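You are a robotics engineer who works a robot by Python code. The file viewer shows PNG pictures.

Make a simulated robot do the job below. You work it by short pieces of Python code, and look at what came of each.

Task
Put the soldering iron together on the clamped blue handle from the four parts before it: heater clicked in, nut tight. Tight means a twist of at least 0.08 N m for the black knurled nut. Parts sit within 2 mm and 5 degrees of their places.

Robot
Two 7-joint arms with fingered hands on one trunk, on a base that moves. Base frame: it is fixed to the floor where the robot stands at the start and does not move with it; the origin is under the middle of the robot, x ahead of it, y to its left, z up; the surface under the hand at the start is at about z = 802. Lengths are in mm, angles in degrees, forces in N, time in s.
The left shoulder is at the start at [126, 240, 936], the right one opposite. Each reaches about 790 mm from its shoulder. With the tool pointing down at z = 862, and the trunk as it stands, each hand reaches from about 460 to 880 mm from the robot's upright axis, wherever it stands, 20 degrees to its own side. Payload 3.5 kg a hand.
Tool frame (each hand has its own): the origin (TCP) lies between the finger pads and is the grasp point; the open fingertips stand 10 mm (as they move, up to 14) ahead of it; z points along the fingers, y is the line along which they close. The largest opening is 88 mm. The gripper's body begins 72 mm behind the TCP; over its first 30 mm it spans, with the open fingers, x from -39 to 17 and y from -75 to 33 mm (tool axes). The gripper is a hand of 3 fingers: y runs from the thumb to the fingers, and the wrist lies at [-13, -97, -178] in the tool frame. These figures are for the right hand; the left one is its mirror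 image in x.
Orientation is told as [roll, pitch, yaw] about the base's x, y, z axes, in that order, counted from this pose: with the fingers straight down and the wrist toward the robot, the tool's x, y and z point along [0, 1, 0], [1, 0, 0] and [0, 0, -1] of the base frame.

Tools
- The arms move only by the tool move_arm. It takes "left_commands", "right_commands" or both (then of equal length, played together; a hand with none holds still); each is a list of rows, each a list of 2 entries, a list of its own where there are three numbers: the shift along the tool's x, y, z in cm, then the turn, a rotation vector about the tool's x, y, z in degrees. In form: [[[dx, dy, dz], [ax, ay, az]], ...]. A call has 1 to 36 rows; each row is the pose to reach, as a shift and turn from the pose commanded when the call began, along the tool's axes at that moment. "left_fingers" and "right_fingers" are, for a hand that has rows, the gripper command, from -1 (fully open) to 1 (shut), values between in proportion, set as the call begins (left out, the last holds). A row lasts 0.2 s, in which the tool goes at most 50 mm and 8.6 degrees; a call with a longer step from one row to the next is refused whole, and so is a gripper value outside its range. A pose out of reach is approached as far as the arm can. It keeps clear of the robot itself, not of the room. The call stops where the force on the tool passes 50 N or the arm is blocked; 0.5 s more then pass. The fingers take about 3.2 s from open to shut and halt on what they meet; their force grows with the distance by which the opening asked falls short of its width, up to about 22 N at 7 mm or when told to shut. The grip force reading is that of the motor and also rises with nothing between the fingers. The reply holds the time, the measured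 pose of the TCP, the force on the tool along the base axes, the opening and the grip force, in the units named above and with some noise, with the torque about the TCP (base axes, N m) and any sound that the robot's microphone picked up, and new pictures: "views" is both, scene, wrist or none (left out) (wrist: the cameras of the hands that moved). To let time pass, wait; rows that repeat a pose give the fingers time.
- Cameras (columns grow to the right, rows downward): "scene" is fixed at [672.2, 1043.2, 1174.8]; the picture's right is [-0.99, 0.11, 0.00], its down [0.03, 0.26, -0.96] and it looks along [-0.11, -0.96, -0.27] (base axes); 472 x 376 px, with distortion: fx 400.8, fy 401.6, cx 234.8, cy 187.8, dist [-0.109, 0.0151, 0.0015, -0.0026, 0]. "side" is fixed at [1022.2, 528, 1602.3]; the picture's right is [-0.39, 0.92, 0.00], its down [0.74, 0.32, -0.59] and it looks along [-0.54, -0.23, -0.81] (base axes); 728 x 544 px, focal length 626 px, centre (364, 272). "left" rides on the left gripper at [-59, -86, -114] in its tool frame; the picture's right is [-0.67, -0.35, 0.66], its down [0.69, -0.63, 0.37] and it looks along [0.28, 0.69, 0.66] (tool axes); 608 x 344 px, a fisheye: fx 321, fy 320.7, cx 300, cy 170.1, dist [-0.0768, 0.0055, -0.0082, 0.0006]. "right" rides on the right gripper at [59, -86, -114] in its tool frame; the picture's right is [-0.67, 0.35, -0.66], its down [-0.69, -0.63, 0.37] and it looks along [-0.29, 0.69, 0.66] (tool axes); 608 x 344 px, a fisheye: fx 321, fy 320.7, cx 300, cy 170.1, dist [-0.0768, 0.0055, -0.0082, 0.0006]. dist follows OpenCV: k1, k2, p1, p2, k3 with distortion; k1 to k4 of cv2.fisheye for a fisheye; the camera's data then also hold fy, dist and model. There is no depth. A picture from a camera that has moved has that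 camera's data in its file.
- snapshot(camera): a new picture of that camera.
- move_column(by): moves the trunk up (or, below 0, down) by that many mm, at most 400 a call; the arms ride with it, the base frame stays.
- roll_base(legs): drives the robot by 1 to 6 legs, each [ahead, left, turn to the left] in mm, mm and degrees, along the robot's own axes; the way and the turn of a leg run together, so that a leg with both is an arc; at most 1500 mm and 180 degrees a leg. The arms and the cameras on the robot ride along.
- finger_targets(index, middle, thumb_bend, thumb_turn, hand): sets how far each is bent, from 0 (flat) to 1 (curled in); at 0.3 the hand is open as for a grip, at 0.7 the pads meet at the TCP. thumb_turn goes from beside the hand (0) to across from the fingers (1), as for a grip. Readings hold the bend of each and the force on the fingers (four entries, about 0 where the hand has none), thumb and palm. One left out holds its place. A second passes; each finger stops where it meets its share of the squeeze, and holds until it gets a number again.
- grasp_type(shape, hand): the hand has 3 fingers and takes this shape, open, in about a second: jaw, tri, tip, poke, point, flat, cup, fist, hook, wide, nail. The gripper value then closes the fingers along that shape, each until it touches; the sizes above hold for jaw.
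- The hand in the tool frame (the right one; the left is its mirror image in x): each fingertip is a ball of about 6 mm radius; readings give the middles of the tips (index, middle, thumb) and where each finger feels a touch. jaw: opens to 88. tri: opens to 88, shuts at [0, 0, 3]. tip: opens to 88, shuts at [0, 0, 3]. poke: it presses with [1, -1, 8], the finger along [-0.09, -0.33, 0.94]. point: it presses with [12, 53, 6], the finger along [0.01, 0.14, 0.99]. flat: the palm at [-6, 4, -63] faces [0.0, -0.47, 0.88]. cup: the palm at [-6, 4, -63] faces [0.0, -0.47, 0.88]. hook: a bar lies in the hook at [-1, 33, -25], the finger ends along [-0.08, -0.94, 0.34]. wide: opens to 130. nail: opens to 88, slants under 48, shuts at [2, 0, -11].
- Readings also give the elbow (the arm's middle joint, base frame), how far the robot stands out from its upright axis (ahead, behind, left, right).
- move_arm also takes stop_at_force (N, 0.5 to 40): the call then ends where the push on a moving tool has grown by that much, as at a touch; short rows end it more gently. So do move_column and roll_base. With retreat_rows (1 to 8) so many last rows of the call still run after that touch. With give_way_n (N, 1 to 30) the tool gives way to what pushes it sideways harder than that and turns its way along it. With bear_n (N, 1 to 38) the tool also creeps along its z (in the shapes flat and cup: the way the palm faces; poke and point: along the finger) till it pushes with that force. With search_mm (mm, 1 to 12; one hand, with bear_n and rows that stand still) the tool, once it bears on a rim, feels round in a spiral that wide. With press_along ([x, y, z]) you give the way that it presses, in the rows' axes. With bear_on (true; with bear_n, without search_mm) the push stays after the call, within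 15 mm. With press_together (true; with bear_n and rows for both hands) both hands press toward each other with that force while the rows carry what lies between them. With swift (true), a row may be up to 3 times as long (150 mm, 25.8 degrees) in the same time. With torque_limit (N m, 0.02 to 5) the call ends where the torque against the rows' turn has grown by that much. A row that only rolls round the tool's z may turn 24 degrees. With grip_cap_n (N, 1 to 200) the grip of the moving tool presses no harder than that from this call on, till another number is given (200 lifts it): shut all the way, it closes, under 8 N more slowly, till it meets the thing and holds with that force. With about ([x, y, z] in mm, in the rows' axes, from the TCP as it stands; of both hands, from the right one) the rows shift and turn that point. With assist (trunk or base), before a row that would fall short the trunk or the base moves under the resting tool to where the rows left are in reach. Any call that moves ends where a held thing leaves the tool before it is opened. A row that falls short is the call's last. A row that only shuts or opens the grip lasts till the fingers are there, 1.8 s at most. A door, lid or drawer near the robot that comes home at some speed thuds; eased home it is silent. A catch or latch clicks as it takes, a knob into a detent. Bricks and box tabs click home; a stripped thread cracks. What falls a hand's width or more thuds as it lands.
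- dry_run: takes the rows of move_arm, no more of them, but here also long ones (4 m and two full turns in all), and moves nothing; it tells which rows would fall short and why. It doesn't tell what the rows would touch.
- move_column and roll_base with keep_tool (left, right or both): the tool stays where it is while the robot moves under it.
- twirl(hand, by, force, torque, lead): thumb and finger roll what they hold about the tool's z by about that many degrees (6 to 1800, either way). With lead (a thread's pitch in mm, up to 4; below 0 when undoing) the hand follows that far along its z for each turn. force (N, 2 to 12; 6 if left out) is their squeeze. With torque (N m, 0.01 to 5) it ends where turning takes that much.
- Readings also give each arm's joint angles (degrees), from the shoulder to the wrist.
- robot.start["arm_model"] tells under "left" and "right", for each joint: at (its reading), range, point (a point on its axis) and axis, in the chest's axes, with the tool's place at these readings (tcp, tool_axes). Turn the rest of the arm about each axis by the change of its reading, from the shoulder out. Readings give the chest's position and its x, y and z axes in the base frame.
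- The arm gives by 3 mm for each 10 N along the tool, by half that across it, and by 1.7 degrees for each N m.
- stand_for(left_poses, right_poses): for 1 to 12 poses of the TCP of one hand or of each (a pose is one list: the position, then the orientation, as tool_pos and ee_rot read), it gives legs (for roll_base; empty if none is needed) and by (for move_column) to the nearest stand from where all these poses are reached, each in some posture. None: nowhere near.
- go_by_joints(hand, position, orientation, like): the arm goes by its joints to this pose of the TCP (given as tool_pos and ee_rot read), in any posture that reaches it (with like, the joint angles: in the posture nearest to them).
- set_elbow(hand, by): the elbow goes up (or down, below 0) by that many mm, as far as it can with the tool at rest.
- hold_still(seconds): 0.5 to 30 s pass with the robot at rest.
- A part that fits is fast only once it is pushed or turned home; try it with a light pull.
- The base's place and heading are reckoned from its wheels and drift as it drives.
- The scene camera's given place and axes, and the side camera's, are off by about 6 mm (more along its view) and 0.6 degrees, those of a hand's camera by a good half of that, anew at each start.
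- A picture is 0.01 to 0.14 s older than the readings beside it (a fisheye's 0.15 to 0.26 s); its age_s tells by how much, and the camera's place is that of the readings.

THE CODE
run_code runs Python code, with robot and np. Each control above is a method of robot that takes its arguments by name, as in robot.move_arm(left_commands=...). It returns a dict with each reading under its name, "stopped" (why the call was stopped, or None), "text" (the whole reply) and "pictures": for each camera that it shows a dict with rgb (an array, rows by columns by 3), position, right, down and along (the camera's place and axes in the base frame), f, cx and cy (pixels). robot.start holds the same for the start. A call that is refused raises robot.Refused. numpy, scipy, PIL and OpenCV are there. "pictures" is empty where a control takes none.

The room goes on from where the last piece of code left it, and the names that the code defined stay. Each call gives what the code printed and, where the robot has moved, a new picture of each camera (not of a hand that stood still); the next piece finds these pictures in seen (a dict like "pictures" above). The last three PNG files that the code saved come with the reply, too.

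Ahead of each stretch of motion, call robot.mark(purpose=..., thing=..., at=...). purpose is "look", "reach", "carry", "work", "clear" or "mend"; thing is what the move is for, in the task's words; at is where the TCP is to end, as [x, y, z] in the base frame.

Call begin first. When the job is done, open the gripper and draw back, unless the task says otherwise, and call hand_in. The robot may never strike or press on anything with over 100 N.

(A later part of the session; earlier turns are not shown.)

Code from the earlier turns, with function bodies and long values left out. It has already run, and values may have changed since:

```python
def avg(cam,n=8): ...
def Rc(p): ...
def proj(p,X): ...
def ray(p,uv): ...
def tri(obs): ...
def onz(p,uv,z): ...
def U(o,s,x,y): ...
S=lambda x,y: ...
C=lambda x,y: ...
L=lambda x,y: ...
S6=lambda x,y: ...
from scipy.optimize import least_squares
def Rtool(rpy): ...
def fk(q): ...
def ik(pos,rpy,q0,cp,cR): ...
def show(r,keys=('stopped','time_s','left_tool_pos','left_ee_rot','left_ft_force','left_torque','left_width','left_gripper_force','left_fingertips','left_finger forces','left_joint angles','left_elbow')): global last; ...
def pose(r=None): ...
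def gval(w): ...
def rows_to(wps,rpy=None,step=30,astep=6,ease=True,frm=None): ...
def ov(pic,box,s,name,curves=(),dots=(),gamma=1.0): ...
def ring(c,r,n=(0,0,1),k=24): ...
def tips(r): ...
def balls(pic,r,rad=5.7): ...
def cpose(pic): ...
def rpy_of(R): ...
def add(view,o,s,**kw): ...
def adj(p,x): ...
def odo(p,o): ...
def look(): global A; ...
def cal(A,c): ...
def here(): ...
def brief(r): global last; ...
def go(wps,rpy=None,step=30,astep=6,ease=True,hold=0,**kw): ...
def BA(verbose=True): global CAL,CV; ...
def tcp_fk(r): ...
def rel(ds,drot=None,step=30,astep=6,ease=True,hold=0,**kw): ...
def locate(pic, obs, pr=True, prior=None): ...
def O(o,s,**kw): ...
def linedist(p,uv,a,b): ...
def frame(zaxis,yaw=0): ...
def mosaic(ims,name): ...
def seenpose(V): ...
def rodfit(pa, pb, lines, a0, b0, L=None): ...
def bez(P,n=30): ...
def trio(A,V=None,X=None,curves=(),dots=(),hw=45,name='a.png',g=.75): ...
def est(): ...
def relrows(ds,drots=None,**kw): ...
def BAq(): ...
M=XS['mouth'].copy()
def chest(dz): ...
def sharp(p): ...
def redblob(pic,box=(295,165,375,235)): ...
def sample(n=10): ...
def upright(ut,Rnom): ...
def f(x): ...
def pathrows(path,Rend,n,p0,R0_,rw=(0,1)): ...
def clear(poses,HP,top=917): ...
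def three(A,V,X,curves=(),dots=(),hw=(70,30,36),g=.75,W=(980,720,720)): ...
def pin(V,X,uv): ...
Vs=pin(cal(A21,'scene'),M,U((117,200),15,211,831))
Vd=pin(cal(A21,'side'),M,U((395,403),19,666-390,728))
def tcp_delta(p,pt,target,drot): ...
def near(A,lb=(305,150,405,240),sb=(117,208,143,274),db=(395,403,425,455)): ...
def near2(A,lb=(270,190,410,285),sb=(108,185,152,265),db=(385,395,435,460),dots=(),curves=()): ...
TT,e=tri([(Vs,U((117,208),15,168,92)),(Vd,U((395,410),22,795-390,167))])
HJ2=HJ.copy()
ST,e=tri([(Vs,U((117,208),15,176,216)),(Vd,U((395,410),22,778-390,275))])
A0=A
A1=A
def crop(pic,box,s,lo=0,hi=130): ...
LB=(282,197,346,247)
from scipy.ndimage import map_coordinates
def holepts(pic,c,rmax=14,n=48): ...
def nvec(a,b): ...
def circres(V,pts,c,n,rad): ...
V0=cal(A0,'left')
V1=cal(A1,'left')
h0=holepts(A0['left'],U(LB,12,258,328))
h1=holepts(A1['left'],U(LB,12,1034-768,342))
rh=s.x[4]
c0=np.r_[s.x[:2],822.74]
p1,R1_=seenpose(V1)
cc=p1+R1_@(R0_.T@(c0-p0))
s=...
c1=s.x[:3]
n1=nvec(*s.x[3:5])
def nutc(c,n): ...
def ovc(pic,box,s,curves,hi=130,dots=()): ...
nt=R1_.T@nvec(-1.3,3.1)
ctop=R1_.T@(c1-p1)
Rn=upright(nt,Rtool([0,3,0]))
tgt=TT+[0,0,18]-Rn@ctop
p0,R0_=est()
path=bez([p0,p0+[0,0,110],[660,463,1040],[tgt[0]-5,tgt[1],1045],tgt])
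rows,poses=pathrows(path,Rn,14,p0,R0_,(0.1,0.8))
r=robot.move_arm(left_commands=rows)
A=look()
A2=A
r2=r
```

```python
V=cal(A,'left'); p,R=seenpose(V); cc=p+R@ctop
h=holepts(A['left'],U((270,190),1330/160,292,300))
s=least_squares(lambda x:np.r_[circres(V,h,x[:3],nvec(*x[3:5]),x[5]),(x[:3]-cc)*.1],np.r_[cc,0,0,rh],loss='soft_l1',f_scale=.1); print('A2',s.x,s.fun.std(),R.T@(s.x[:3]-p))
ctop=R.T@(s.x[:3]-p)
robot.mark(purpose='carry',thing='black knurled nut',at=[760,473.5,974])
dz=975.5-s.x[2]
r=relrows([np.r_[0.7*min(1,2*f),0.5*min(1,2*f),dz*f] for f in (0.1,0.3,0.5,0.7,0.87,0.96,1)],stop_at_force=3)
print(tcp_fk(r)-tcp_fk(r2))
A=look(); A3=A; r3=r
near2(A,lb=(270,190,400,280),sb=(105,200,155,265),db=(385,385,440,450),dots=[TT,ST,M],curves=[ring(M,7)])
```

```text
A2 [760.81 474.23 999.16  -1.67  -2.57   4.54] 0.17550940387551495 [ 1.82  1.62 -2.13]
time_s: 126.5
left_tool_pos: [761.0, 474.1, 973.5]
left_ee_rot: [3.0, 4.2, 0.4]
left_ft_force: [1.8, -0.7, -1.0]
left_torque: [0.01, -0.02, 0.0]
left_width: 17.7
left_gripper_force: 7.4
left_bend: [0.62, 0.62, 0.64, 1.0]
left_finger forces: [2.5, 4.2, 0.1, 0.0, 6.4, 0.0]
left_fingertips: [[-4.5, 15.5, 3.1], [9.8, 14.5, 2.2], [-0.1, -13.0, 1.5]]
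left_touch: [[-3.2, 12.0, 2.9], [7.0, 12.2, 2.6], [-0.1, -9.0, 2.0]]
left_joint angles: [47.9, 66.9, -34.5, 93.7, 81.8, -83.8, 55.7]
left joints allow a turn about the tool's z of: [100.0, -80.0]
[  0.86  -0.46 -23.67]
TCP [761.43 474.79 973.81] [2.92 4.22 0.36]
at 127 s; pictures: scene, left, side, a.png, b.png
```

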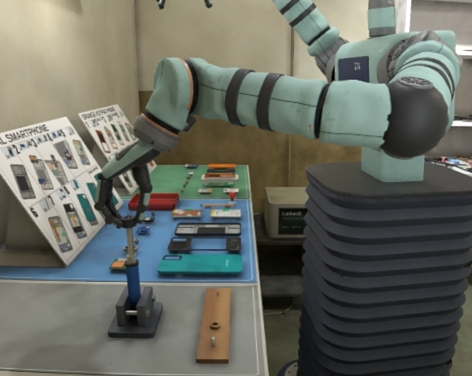

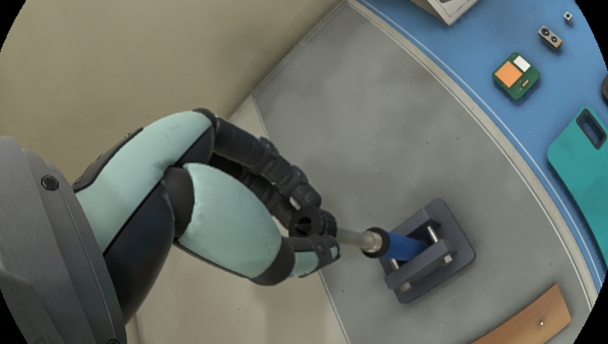

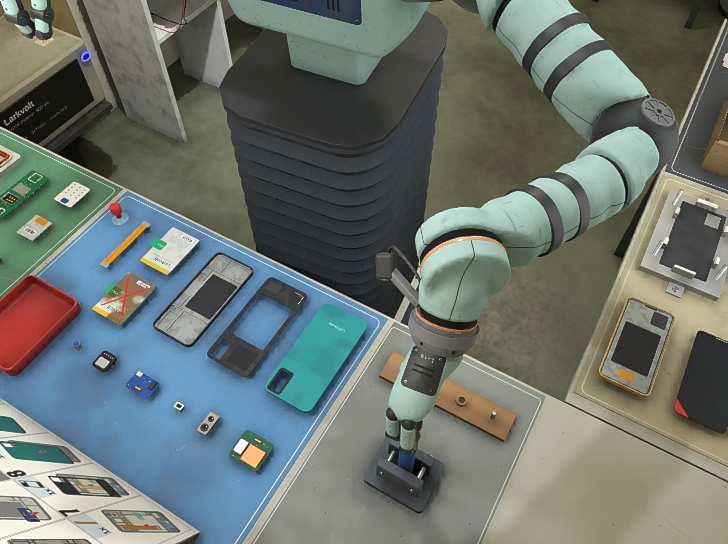

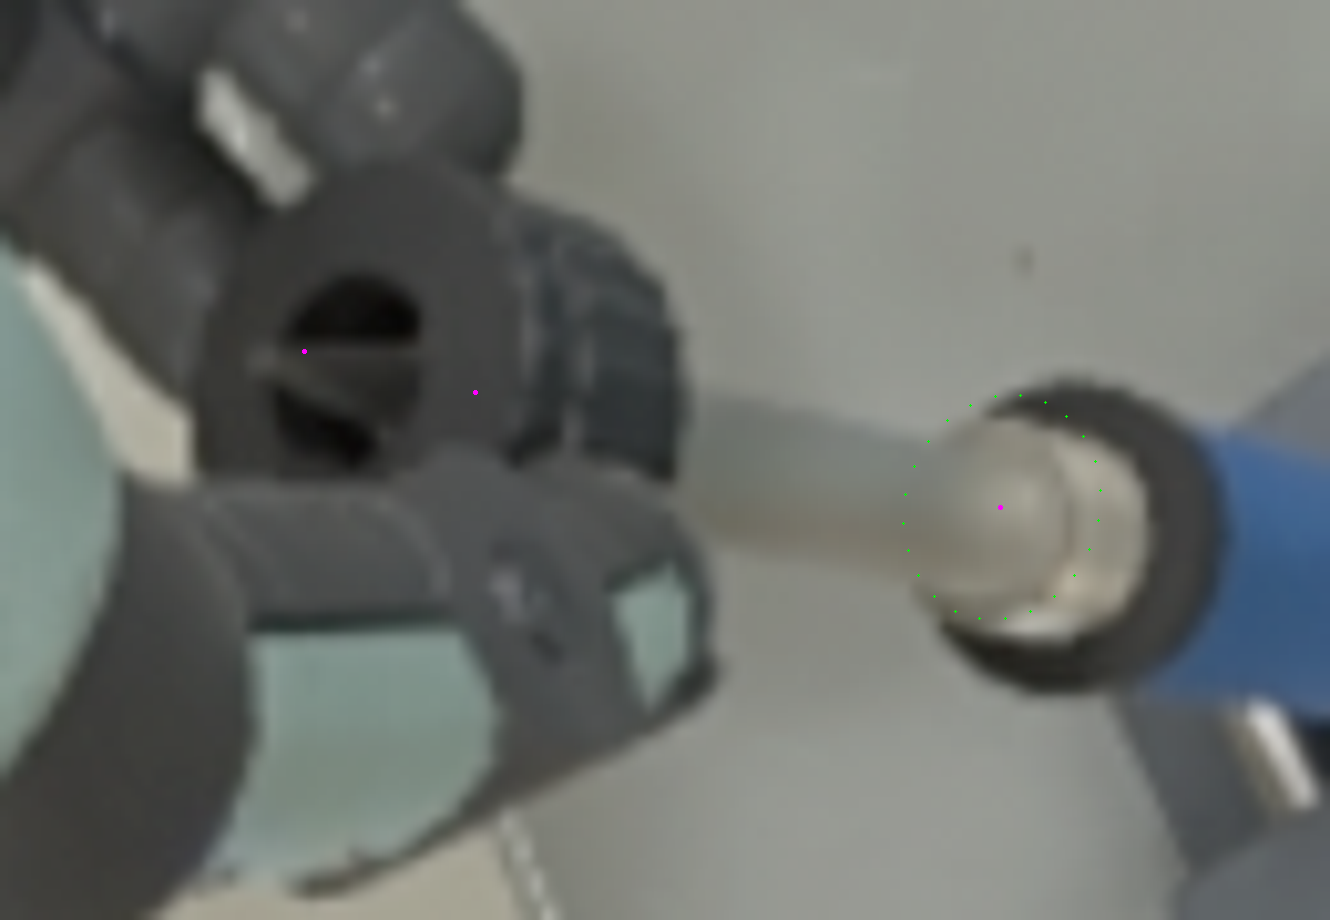

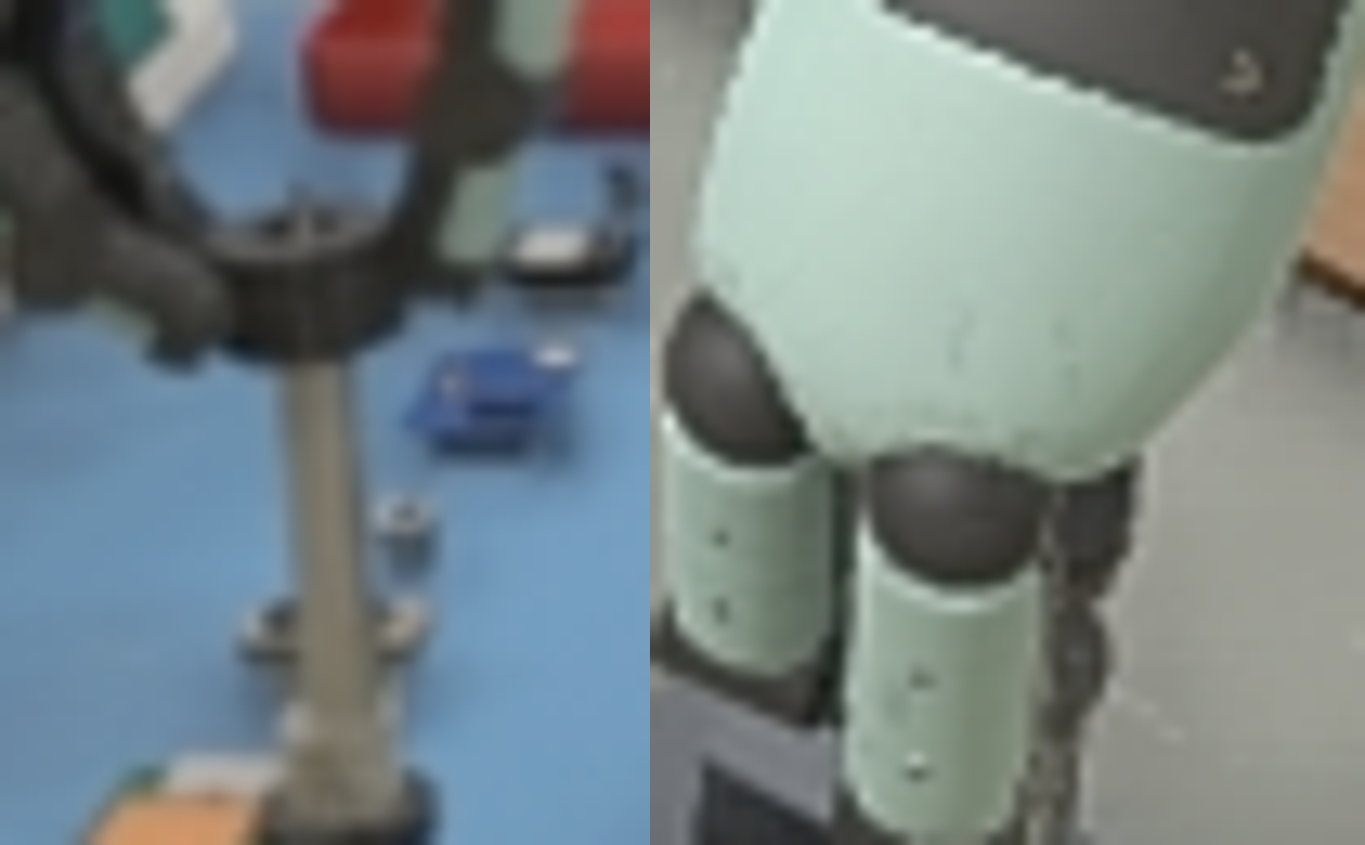

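```python
robot.mark(purpose='carry',thing='black knurled nut',at=[761,474.4,950])
zs=[-1,-2,-3,-4,-5,-6,-7.5,-9.5,-13,-17,-21,-24]
r=relrows([[0.1-0.014*z,0.4-0.005*z,z] for z in zs],stop_at_force=2.8)
print(r['stopped'],tcp_fk(r)-tcp_fk(r3))
A=look(); A4=A; r4=r
near2(A,lb=(250,180,400,280),sb=(105,200,155,265),db=(385,385,440,450),dots=[TT,ST,M],curves=[ring(M,7)])
```

```text
time_s: 128.6
left_tool_pos: [761.3, 474.6, 970.1]
left_ee_rot: [3.0, 4.3, 0.3]
left_ft_force: [0.0, 0.1, 1.4]
left_torque: [0.02, 0.01, -0.04]
left_width: 17.6
left_gripper_force: 10.2
left_bend: [0.63, 0.63, 0.63, 1.0]
left_finger forces: [3.7, 5.6, 0.1, 0.1, 8.9, 0.0]
left_fingertips: [[-6.3, 14.9, 3.0], [9.4, 14.6, 3.1], [0.0, -12.7, 1.6]]
left_touch: [[-4.1, 9.8, 3.2], [7.5, 12.3, 3.2], [1.3, -7.9, 2.1]]
left_joint angles: [47.6, 66.6, -34.5, 93.4, 81.2, -83.2, 55.3]
left joints allow a turn about the tool's z of: [100.0, -80.0]
stopped in row 8 (left hand): the force on the tool changed by as much as was asked; the commanded pose now lies on the row's line, as far along as the tool got
stopped in row 8 (left hand): the force on the tool changed by as much as was asked; the commanded pose now lies on the row's line, as far along as the tool got [ 1.04  0.32 -3.39]
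TCP [760.52 474.98 970.74] [2.88 4.24 0.33]
at 129 s; pictures: scene, left, side, a.png, b.png
```

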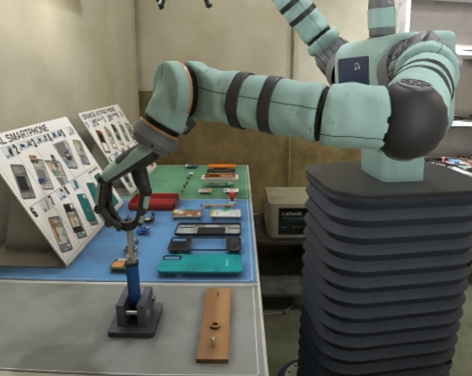

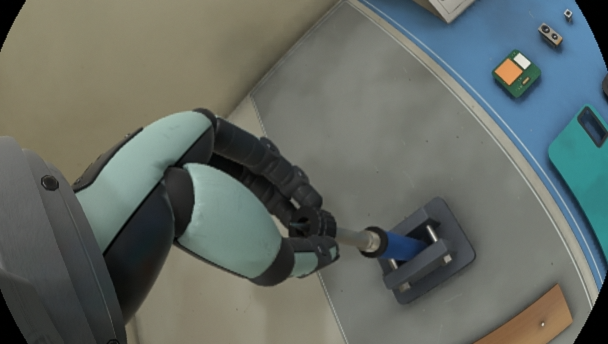

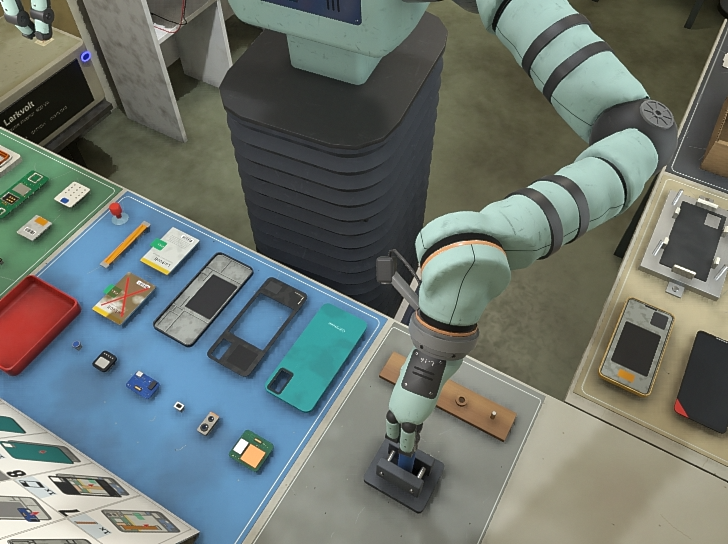

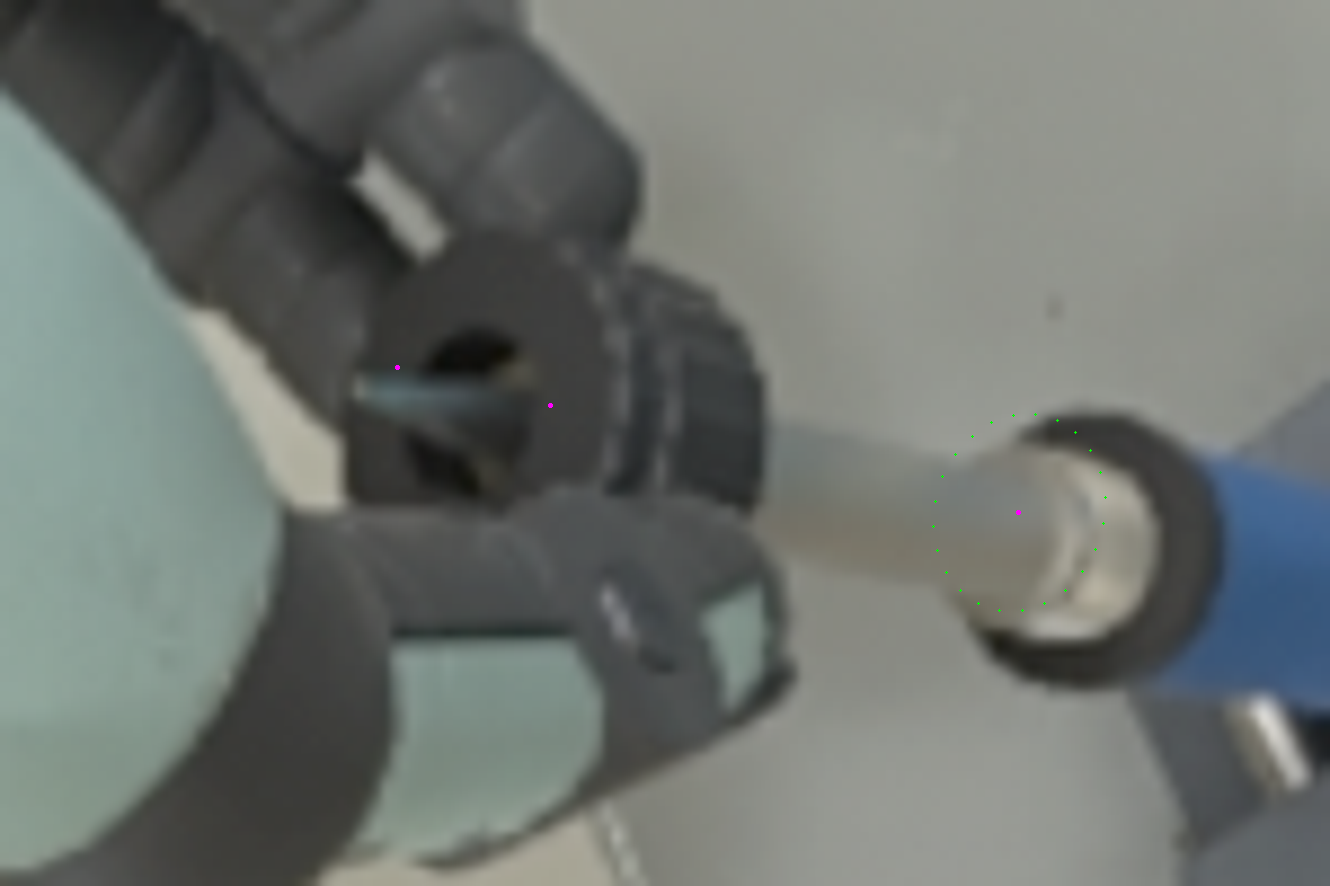

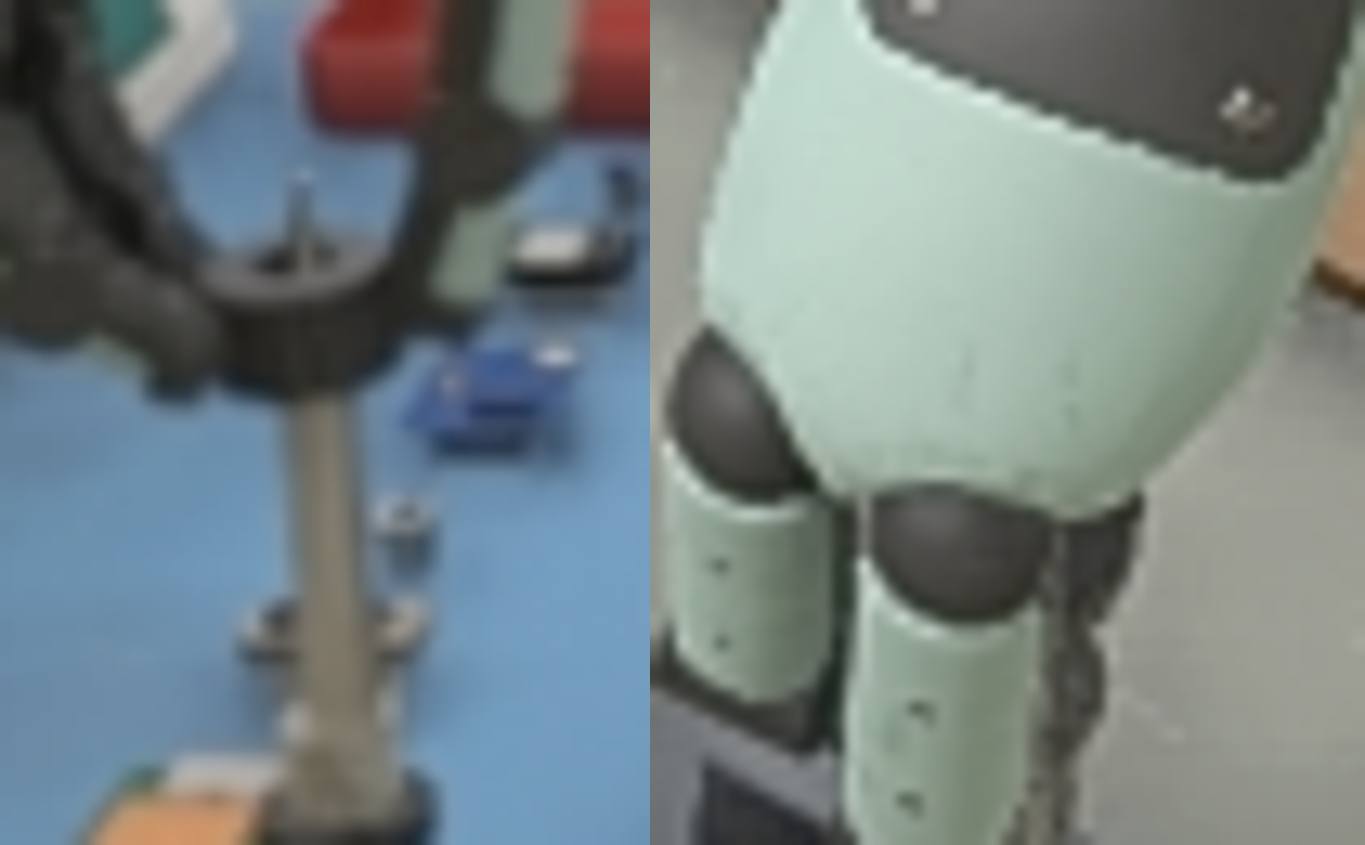

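```python
robot.mark(purpose='carry',thing='black knurled nut',at=[760.5,474.5,966])
r=relrows([[-0.5,-0.05,0.3],[-0.8,-0.1,0.2]]+[[-0.8,-0.1,z] for z in (-0.4,-1,-1.6,-2.3,-3,-3.8)],stop_at_force=2.2)
print(r['stopped'],tcp_fk(r)-tcp_fk(r4))
A=look(); A5=A; r5=r
near2(A,lb=(270,190,370,260),sb=(105,200,155,265),db=(385,385,440,450))
```

```text
time_s: 130.1
left_tool_pos: [761.3, 474.1, 970.0]
left_ee_rot: [3.0, 4.3, 0.3]
left_ft_force: [0.8, 0.9, 1.2]
left_torque: [0.01, 0.01, 0.0]
left_width: 17.7
left_gripper_force: 10.1
left_bend: [0.63, 0.63, 0.64, 1.0]
left_finger forces: [4.4, 5.5, 0.1, 0.0, 9.0, 0.1]
left_fingertips: [[-6.4, 14.3, 2.0], [9.2, 14.5, 3.9], [-0.8, -13.0, 2.8]]
left_touch: [[-4.0, 10.7, 3.3], [7.1, 10.9, 2.8], [0.0, -8.7, 2.0]]
left_joint angles: [47.6, 66.6, -34.6, 93.4, 81.2, -83.2, 55.4]
left joints allow a turn about the tool's z of: [100.0, -80.0]
stopped in row 5 (left hand): the force on the tool changed by as much as was asked; the commanded pose now lies on the row's line, as far along as the tool got
stopped in row 5 (left hand): the force on the tool changed by as much as was asked; the commanded pose now lies on the row's line, as far along as the tool got [-0.35 -0.08 -0.59]
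TCP [760.5  474.48 970.63] [2.88 4.25 0.33]
at 130 s; pictures: scene, side, a.png, b.png
```

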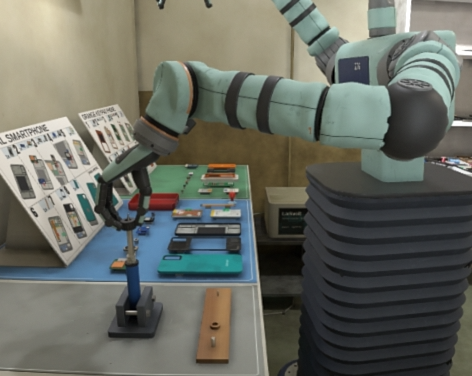

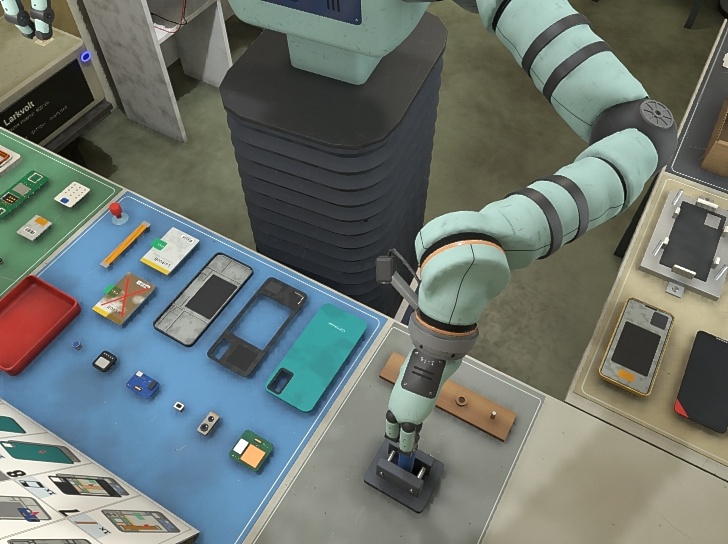

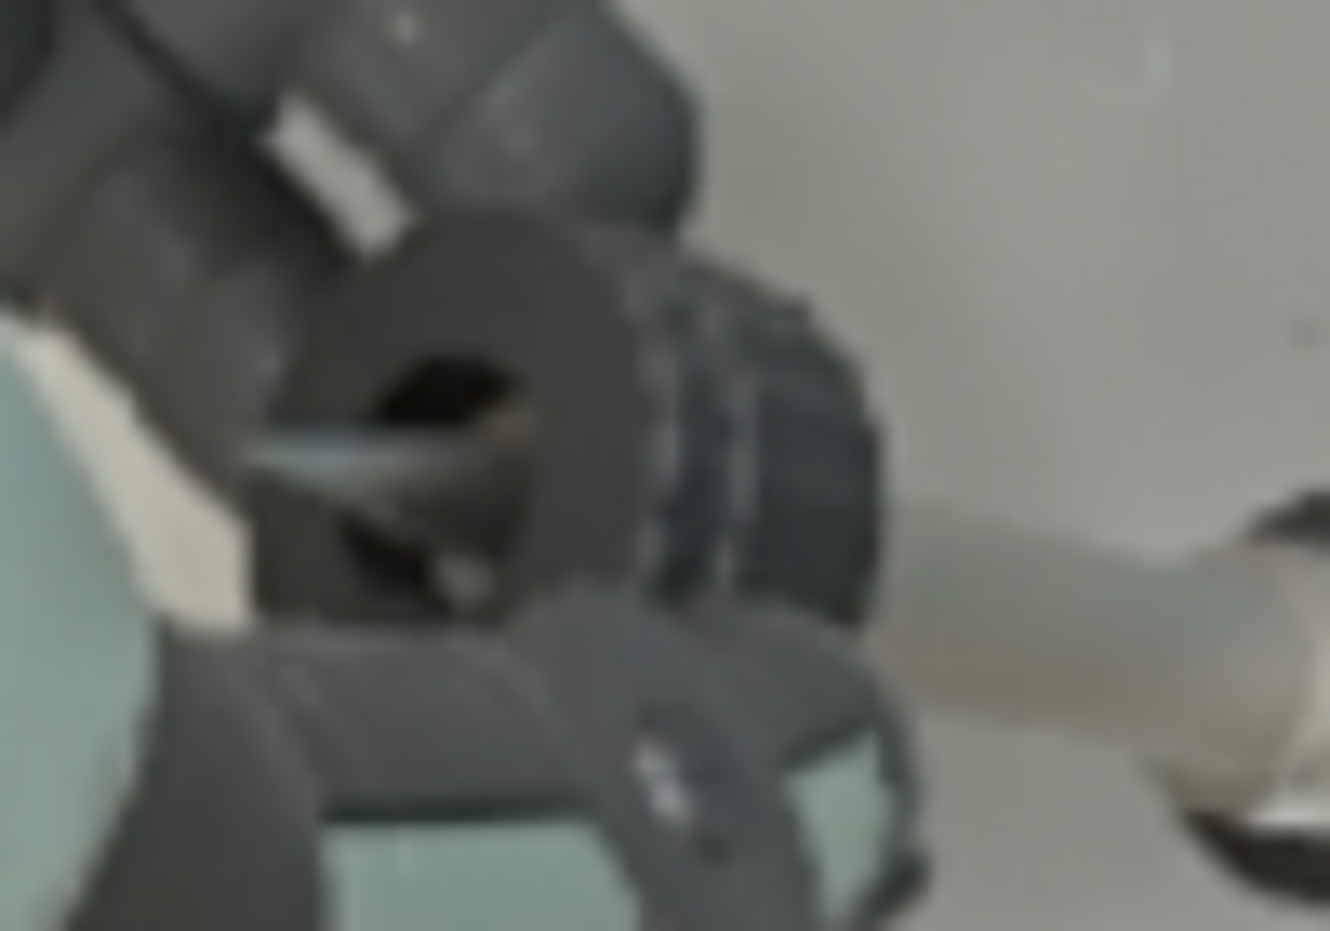

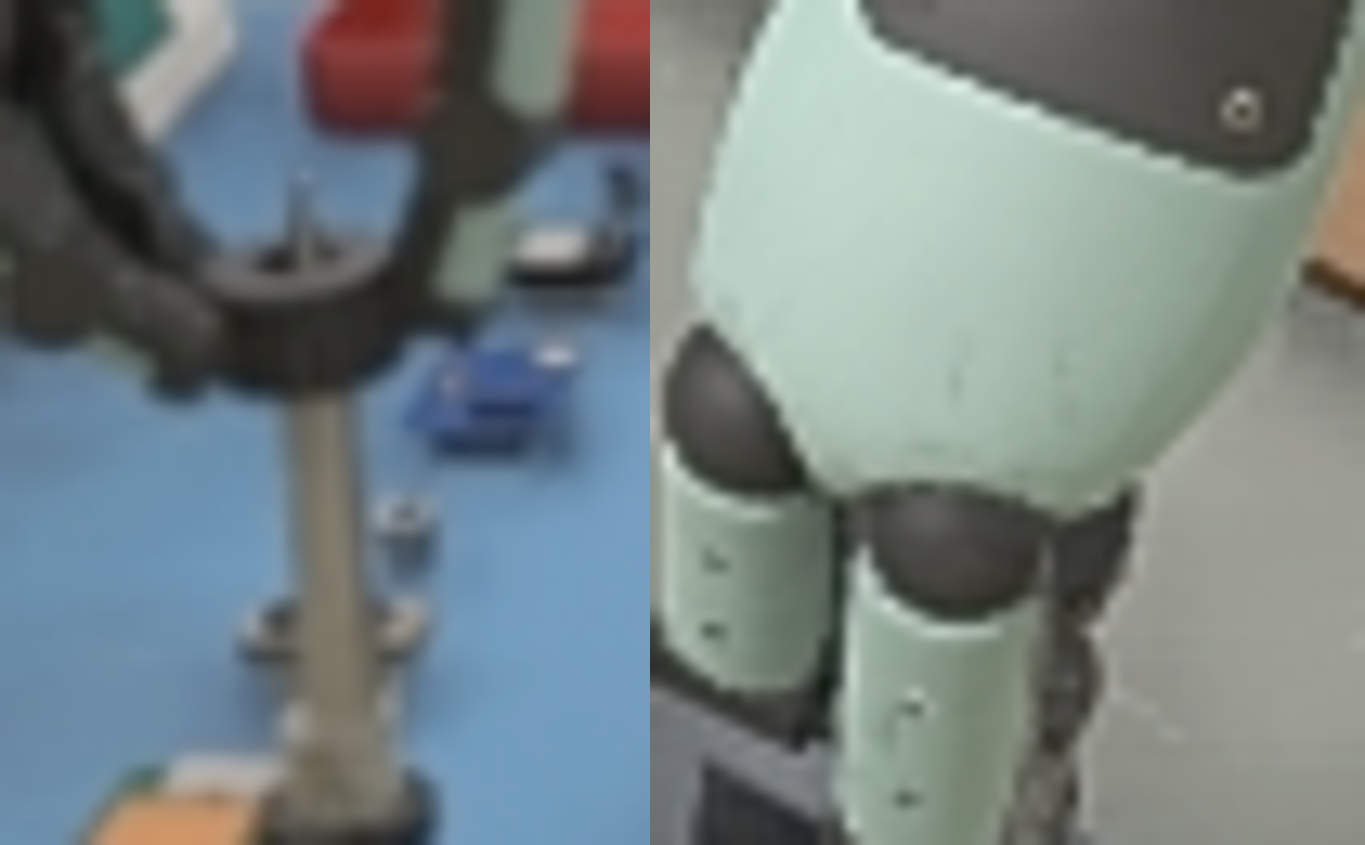

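```python
Al=avg('left',20); As=avg('scene',24)
V=adj(Al,CAL['left']); p,R=seenpose(V)
im1=mosaic([crop(A1['left'],LB,11),crop(A2['left'],LB,11)],'a.png')
mosaic([crop(A3['left'],LB,11),crop(Al,LB,11)],'b.png')
mosaic([crop(A2['scene'],(114,194,142,226),24,0,170),crop(As,(114,210,142,242),24,0,170)],'c.png')
```

```text
at 130 s; pictures: a.png, b.png, c.png
```

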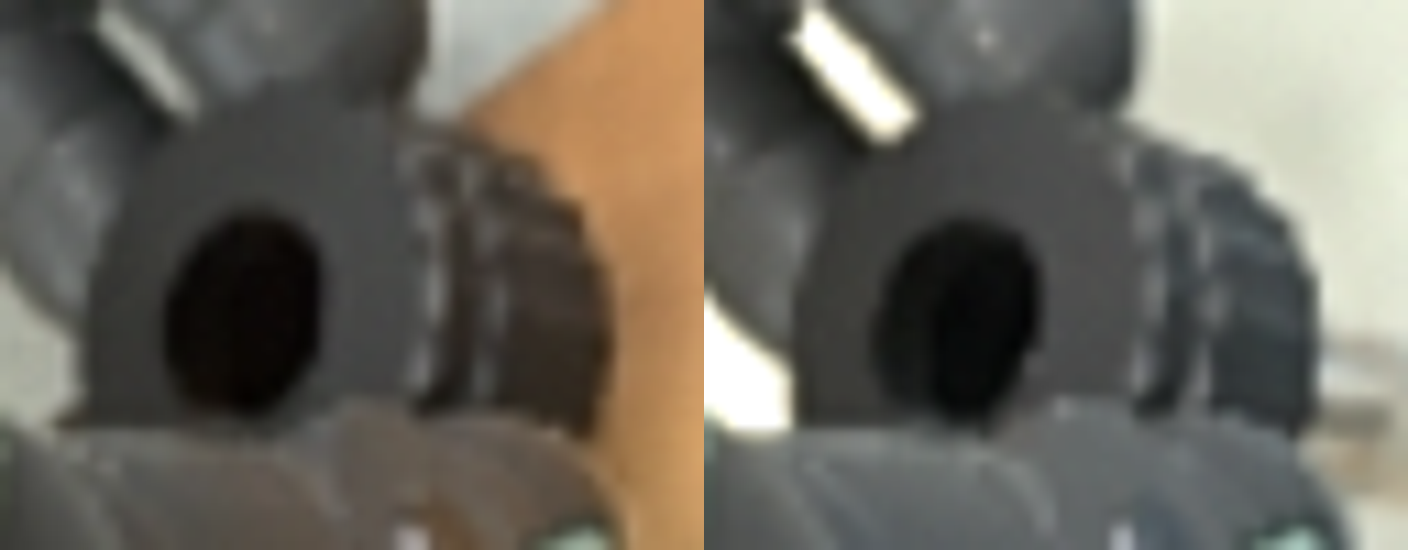

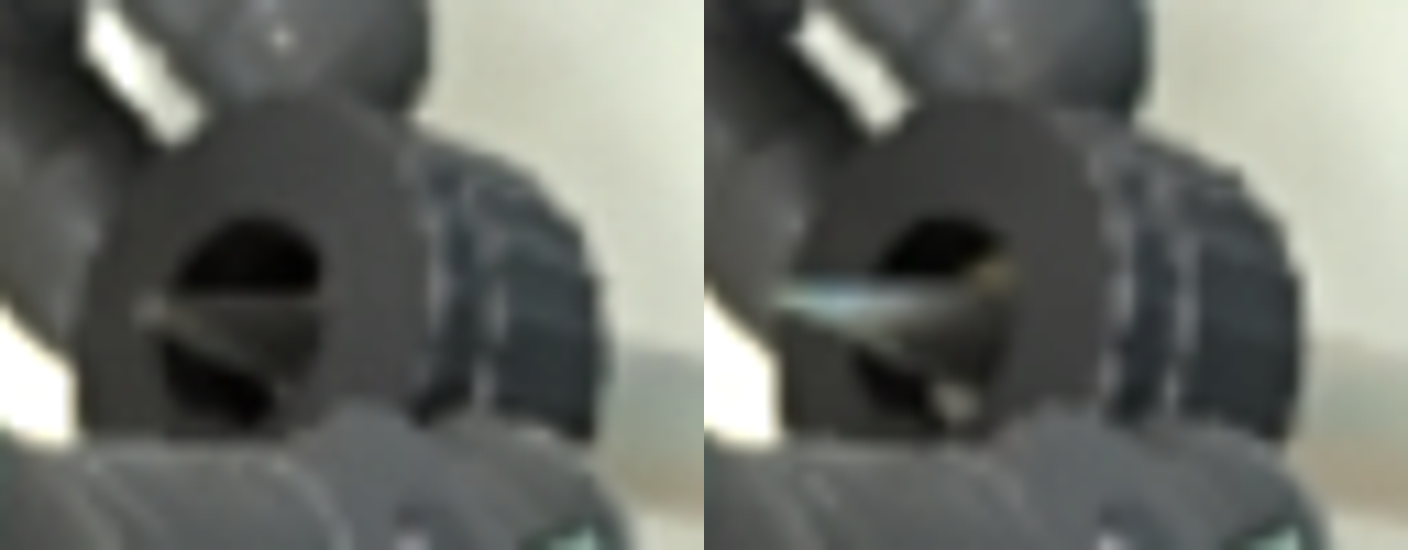

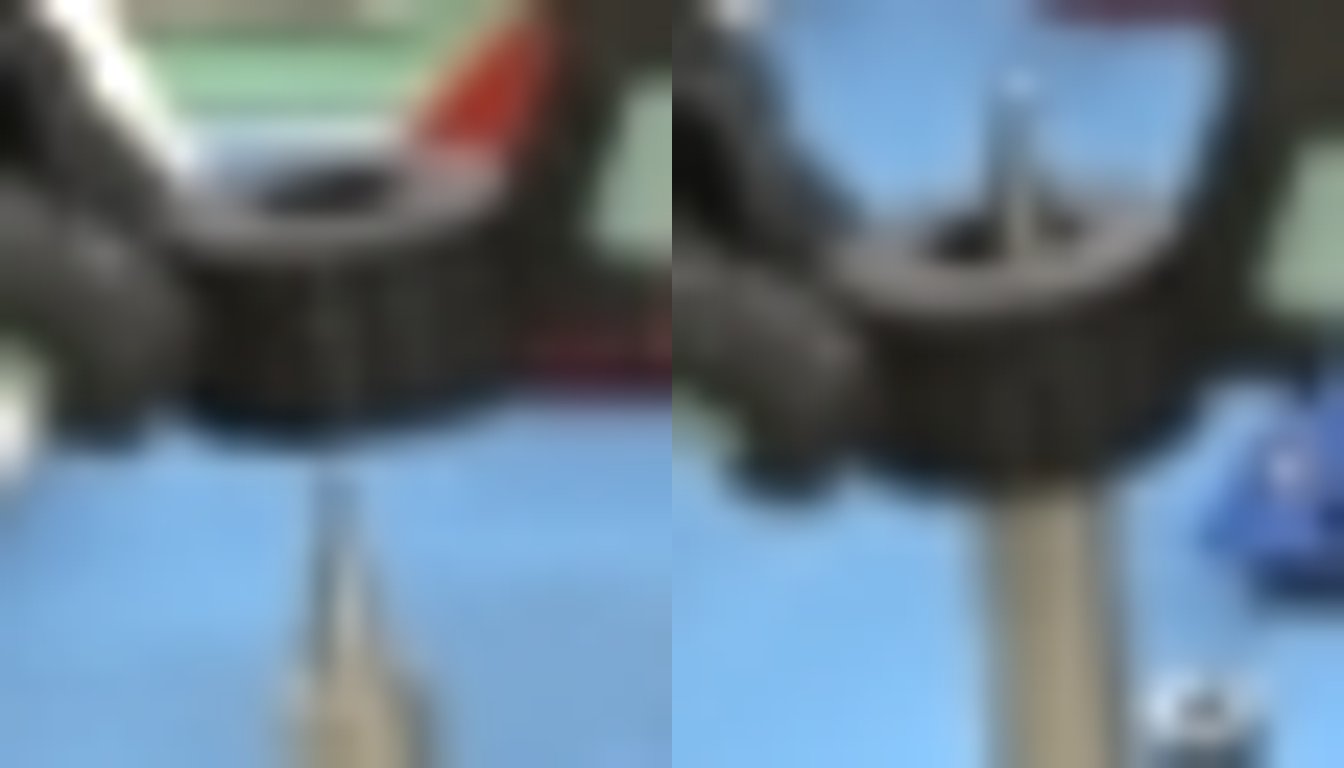

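```python
q=robot.snapshot(camera='scene'); print([k for k in q.keys()])
robot.mark(purpose='carry',thing='black knurled nut',at=[760.3,474.2,966])
r=relrows([[-0.3,-0.05,0.7],[-0.65,-0.1,0.6]]+[[-0.65,-0.1,z] for z in (0,-0.6,-1.2,-1.9,-2.7,-3.6)],stop_at_force=2.5)
print(r['stopped'],tcp_fk(r)-tcp_fk(r5))
A=look(); A6=A; r6=r
near2(A,lb=(270,190,370,260),sb=(105,200,155,265),db=(385,385,440,450))
```

```text
['stopped', 'text', 'taken', 'pictures']
time_s: 132.2
left_tool_pos: [761.2, 474.7, 966.0]
left_ee_rot: [3.0, 4.3, 0.3]
left_ft_force: [0.0, 0.3, 0.3]
left_torque: [-0.03, -0.02, 0.01]
left_width: 16.7
left_gripper_force: 6.6
left_bend: [0.62, 0.63, 0.64, 1.0]
left_finger forces: [2.1, 4.0, 0.0, 0.1, 5.8, 0.0]
left_fingertips: [[-4.8, 15.5, 3.2], [10.1, 14.8, 4.0], [-1.6, -13.7, 2.4]]
left_touch: [[-2.8, 10.4, 4.0], [7.1, 11.2, 3.1], [-0.2, -8.8, 2.8]]
left_joint angles: [47.1, 66.5, -34.6, 93.5, 80.7, -82.8, 55.3]
left joints allow a turn about the tool's z of: [100.0, -80.0]
None [-0.89  0.37 -3.83]
TCP [760.8  473.6  965.02] [2.91 4.21 0.22]
at 132 s; pictures: scene, left, side, a.png, b.png
```

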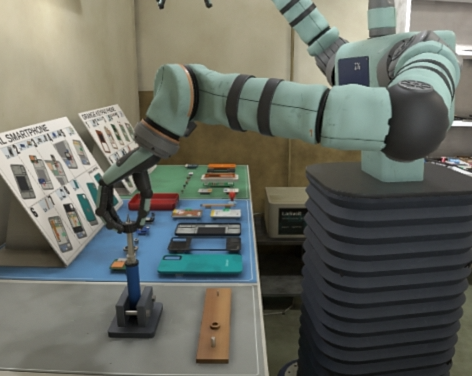

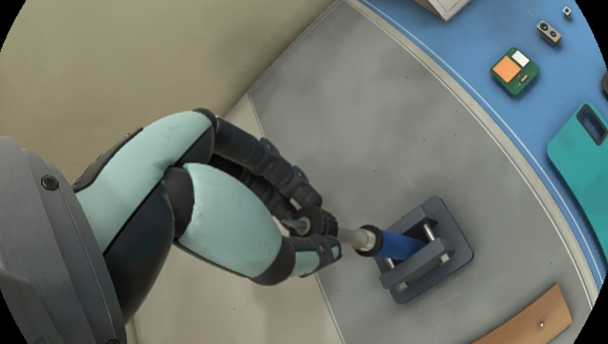

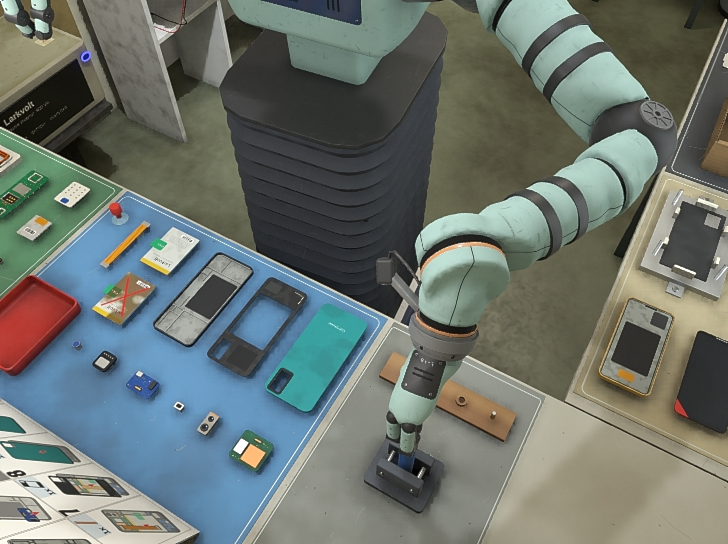

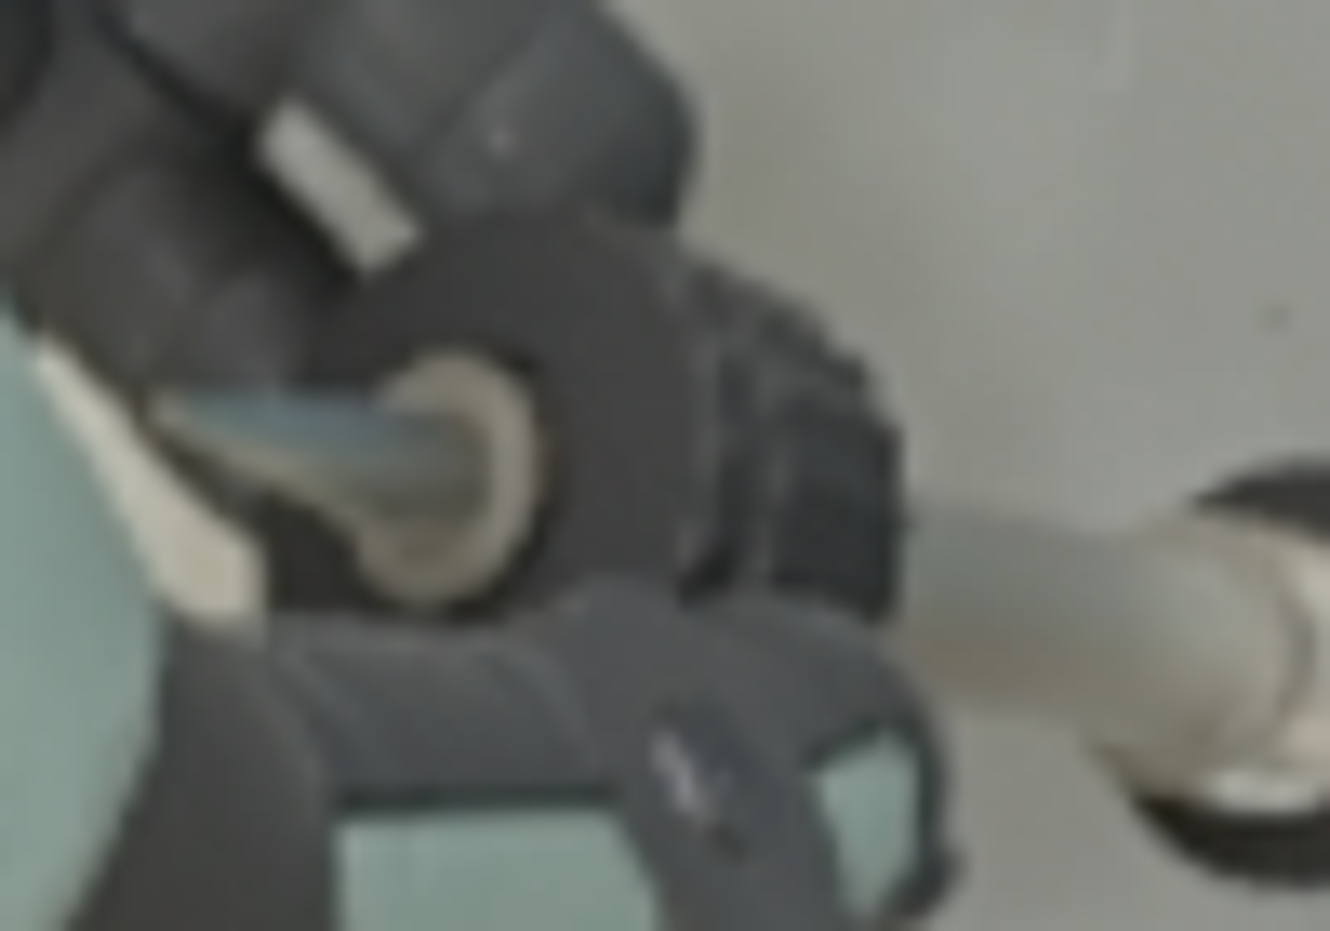

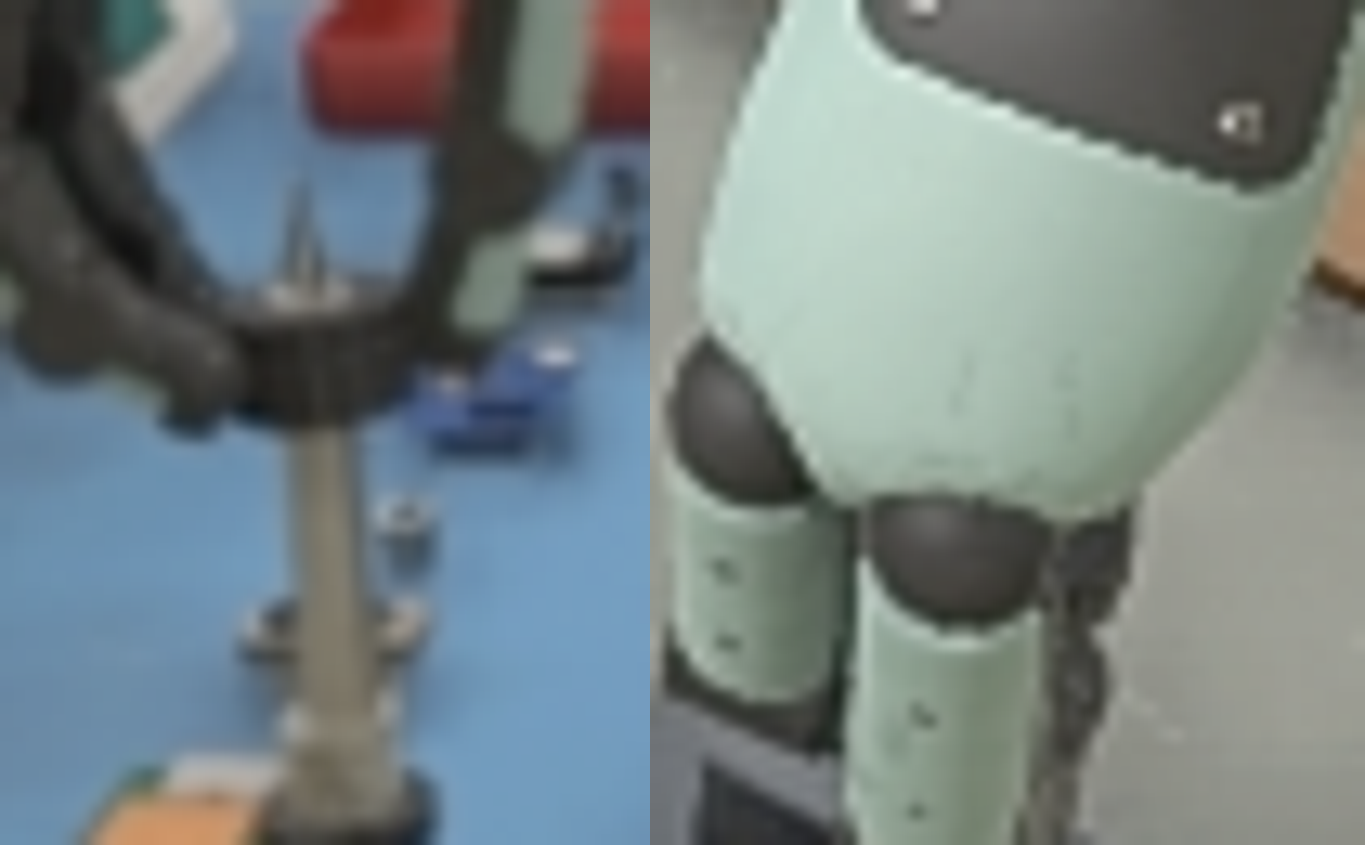

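```python
Al=avg('left',20); As=avg('scene',24)
V=adj(Al,CAL['left']); p,R=seenpose(V)
def nutfit(V,top,bot,cc,RT=10.15,RB=10.7,H=13.0,pr=True):
    def f(x):
        n=nvec(*x[3:5]); return np.r_[circres(V,top,x[:3],n,RT),circres(V,bot,x[:3]-H*n,n,RB),(x[:3]-cc)*.15]
    s=least_squares(f,np.r_[cc,0,0]); 
    if pr: print(s.x,s.fun.std())
    return s.x[:3],nvec(*s.x[3:5])
P=lambda o,s,L,dx=0:[U(o,s,x-dx,y) for x,y in L]
t0=P(LB,12,[(78,400),(85,300),(120,210),(190,142),(228,112),(310,82),(420,120),(462,220),(468,320),(445,420)]); b0=P(LB,12,[(632,240),(655,330),(658,400),(638,470)])
nutfit(V0,t0,b0,c0)
t1=P(LB,11,[(85,380),(88,290),(120,205),(160,150),(200,115),(290,80),(380,130),(410,220),(420,300),(410,370)]); b1=P(LB,11,[(545,165),(590,220),(612,310),(600,410)])
nutfit(V1,t1,b1,c1)
t=P((270,190),13.3,[(265,560),(268,620),(365,275),(420,238),(540,200),(650,260),(695,380),(697,470),(675,570)]); b=P((270,190),13.3,[(800,310),(865,370),(900,440),(903,530),(885,620)])
c,n=nutfit(V,t,b,p+R@ctop); print(R.T@(c-p))
def nutc(c,n): return [ring(c,rh,n),ring(c,10.15,n,40),ring(c-13*n,10.7,n,40)]
Ws=dict(Vs); Ws['rgb']=As['rgb']
cs=ST+[0,0,-1.3]
mosaic([ovc(V,LB,12,nutc(c,n)),ovc(Ws,(114,210,142,242),24,nutc(cs,n),170)],'a.png')
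```

```text
[640.31 460.94 822.06   0.83  -2.13] 0.1721003830749902
[639.58 460.82 837.01   1.1    3.7 ] 0.15824628902425808
[763.33 475.35 966.32   1.82  -5.57] 0.15896302321521324
[ 1.81  2.44 -1.4 ]
at 132 s; pictures: a.png
```

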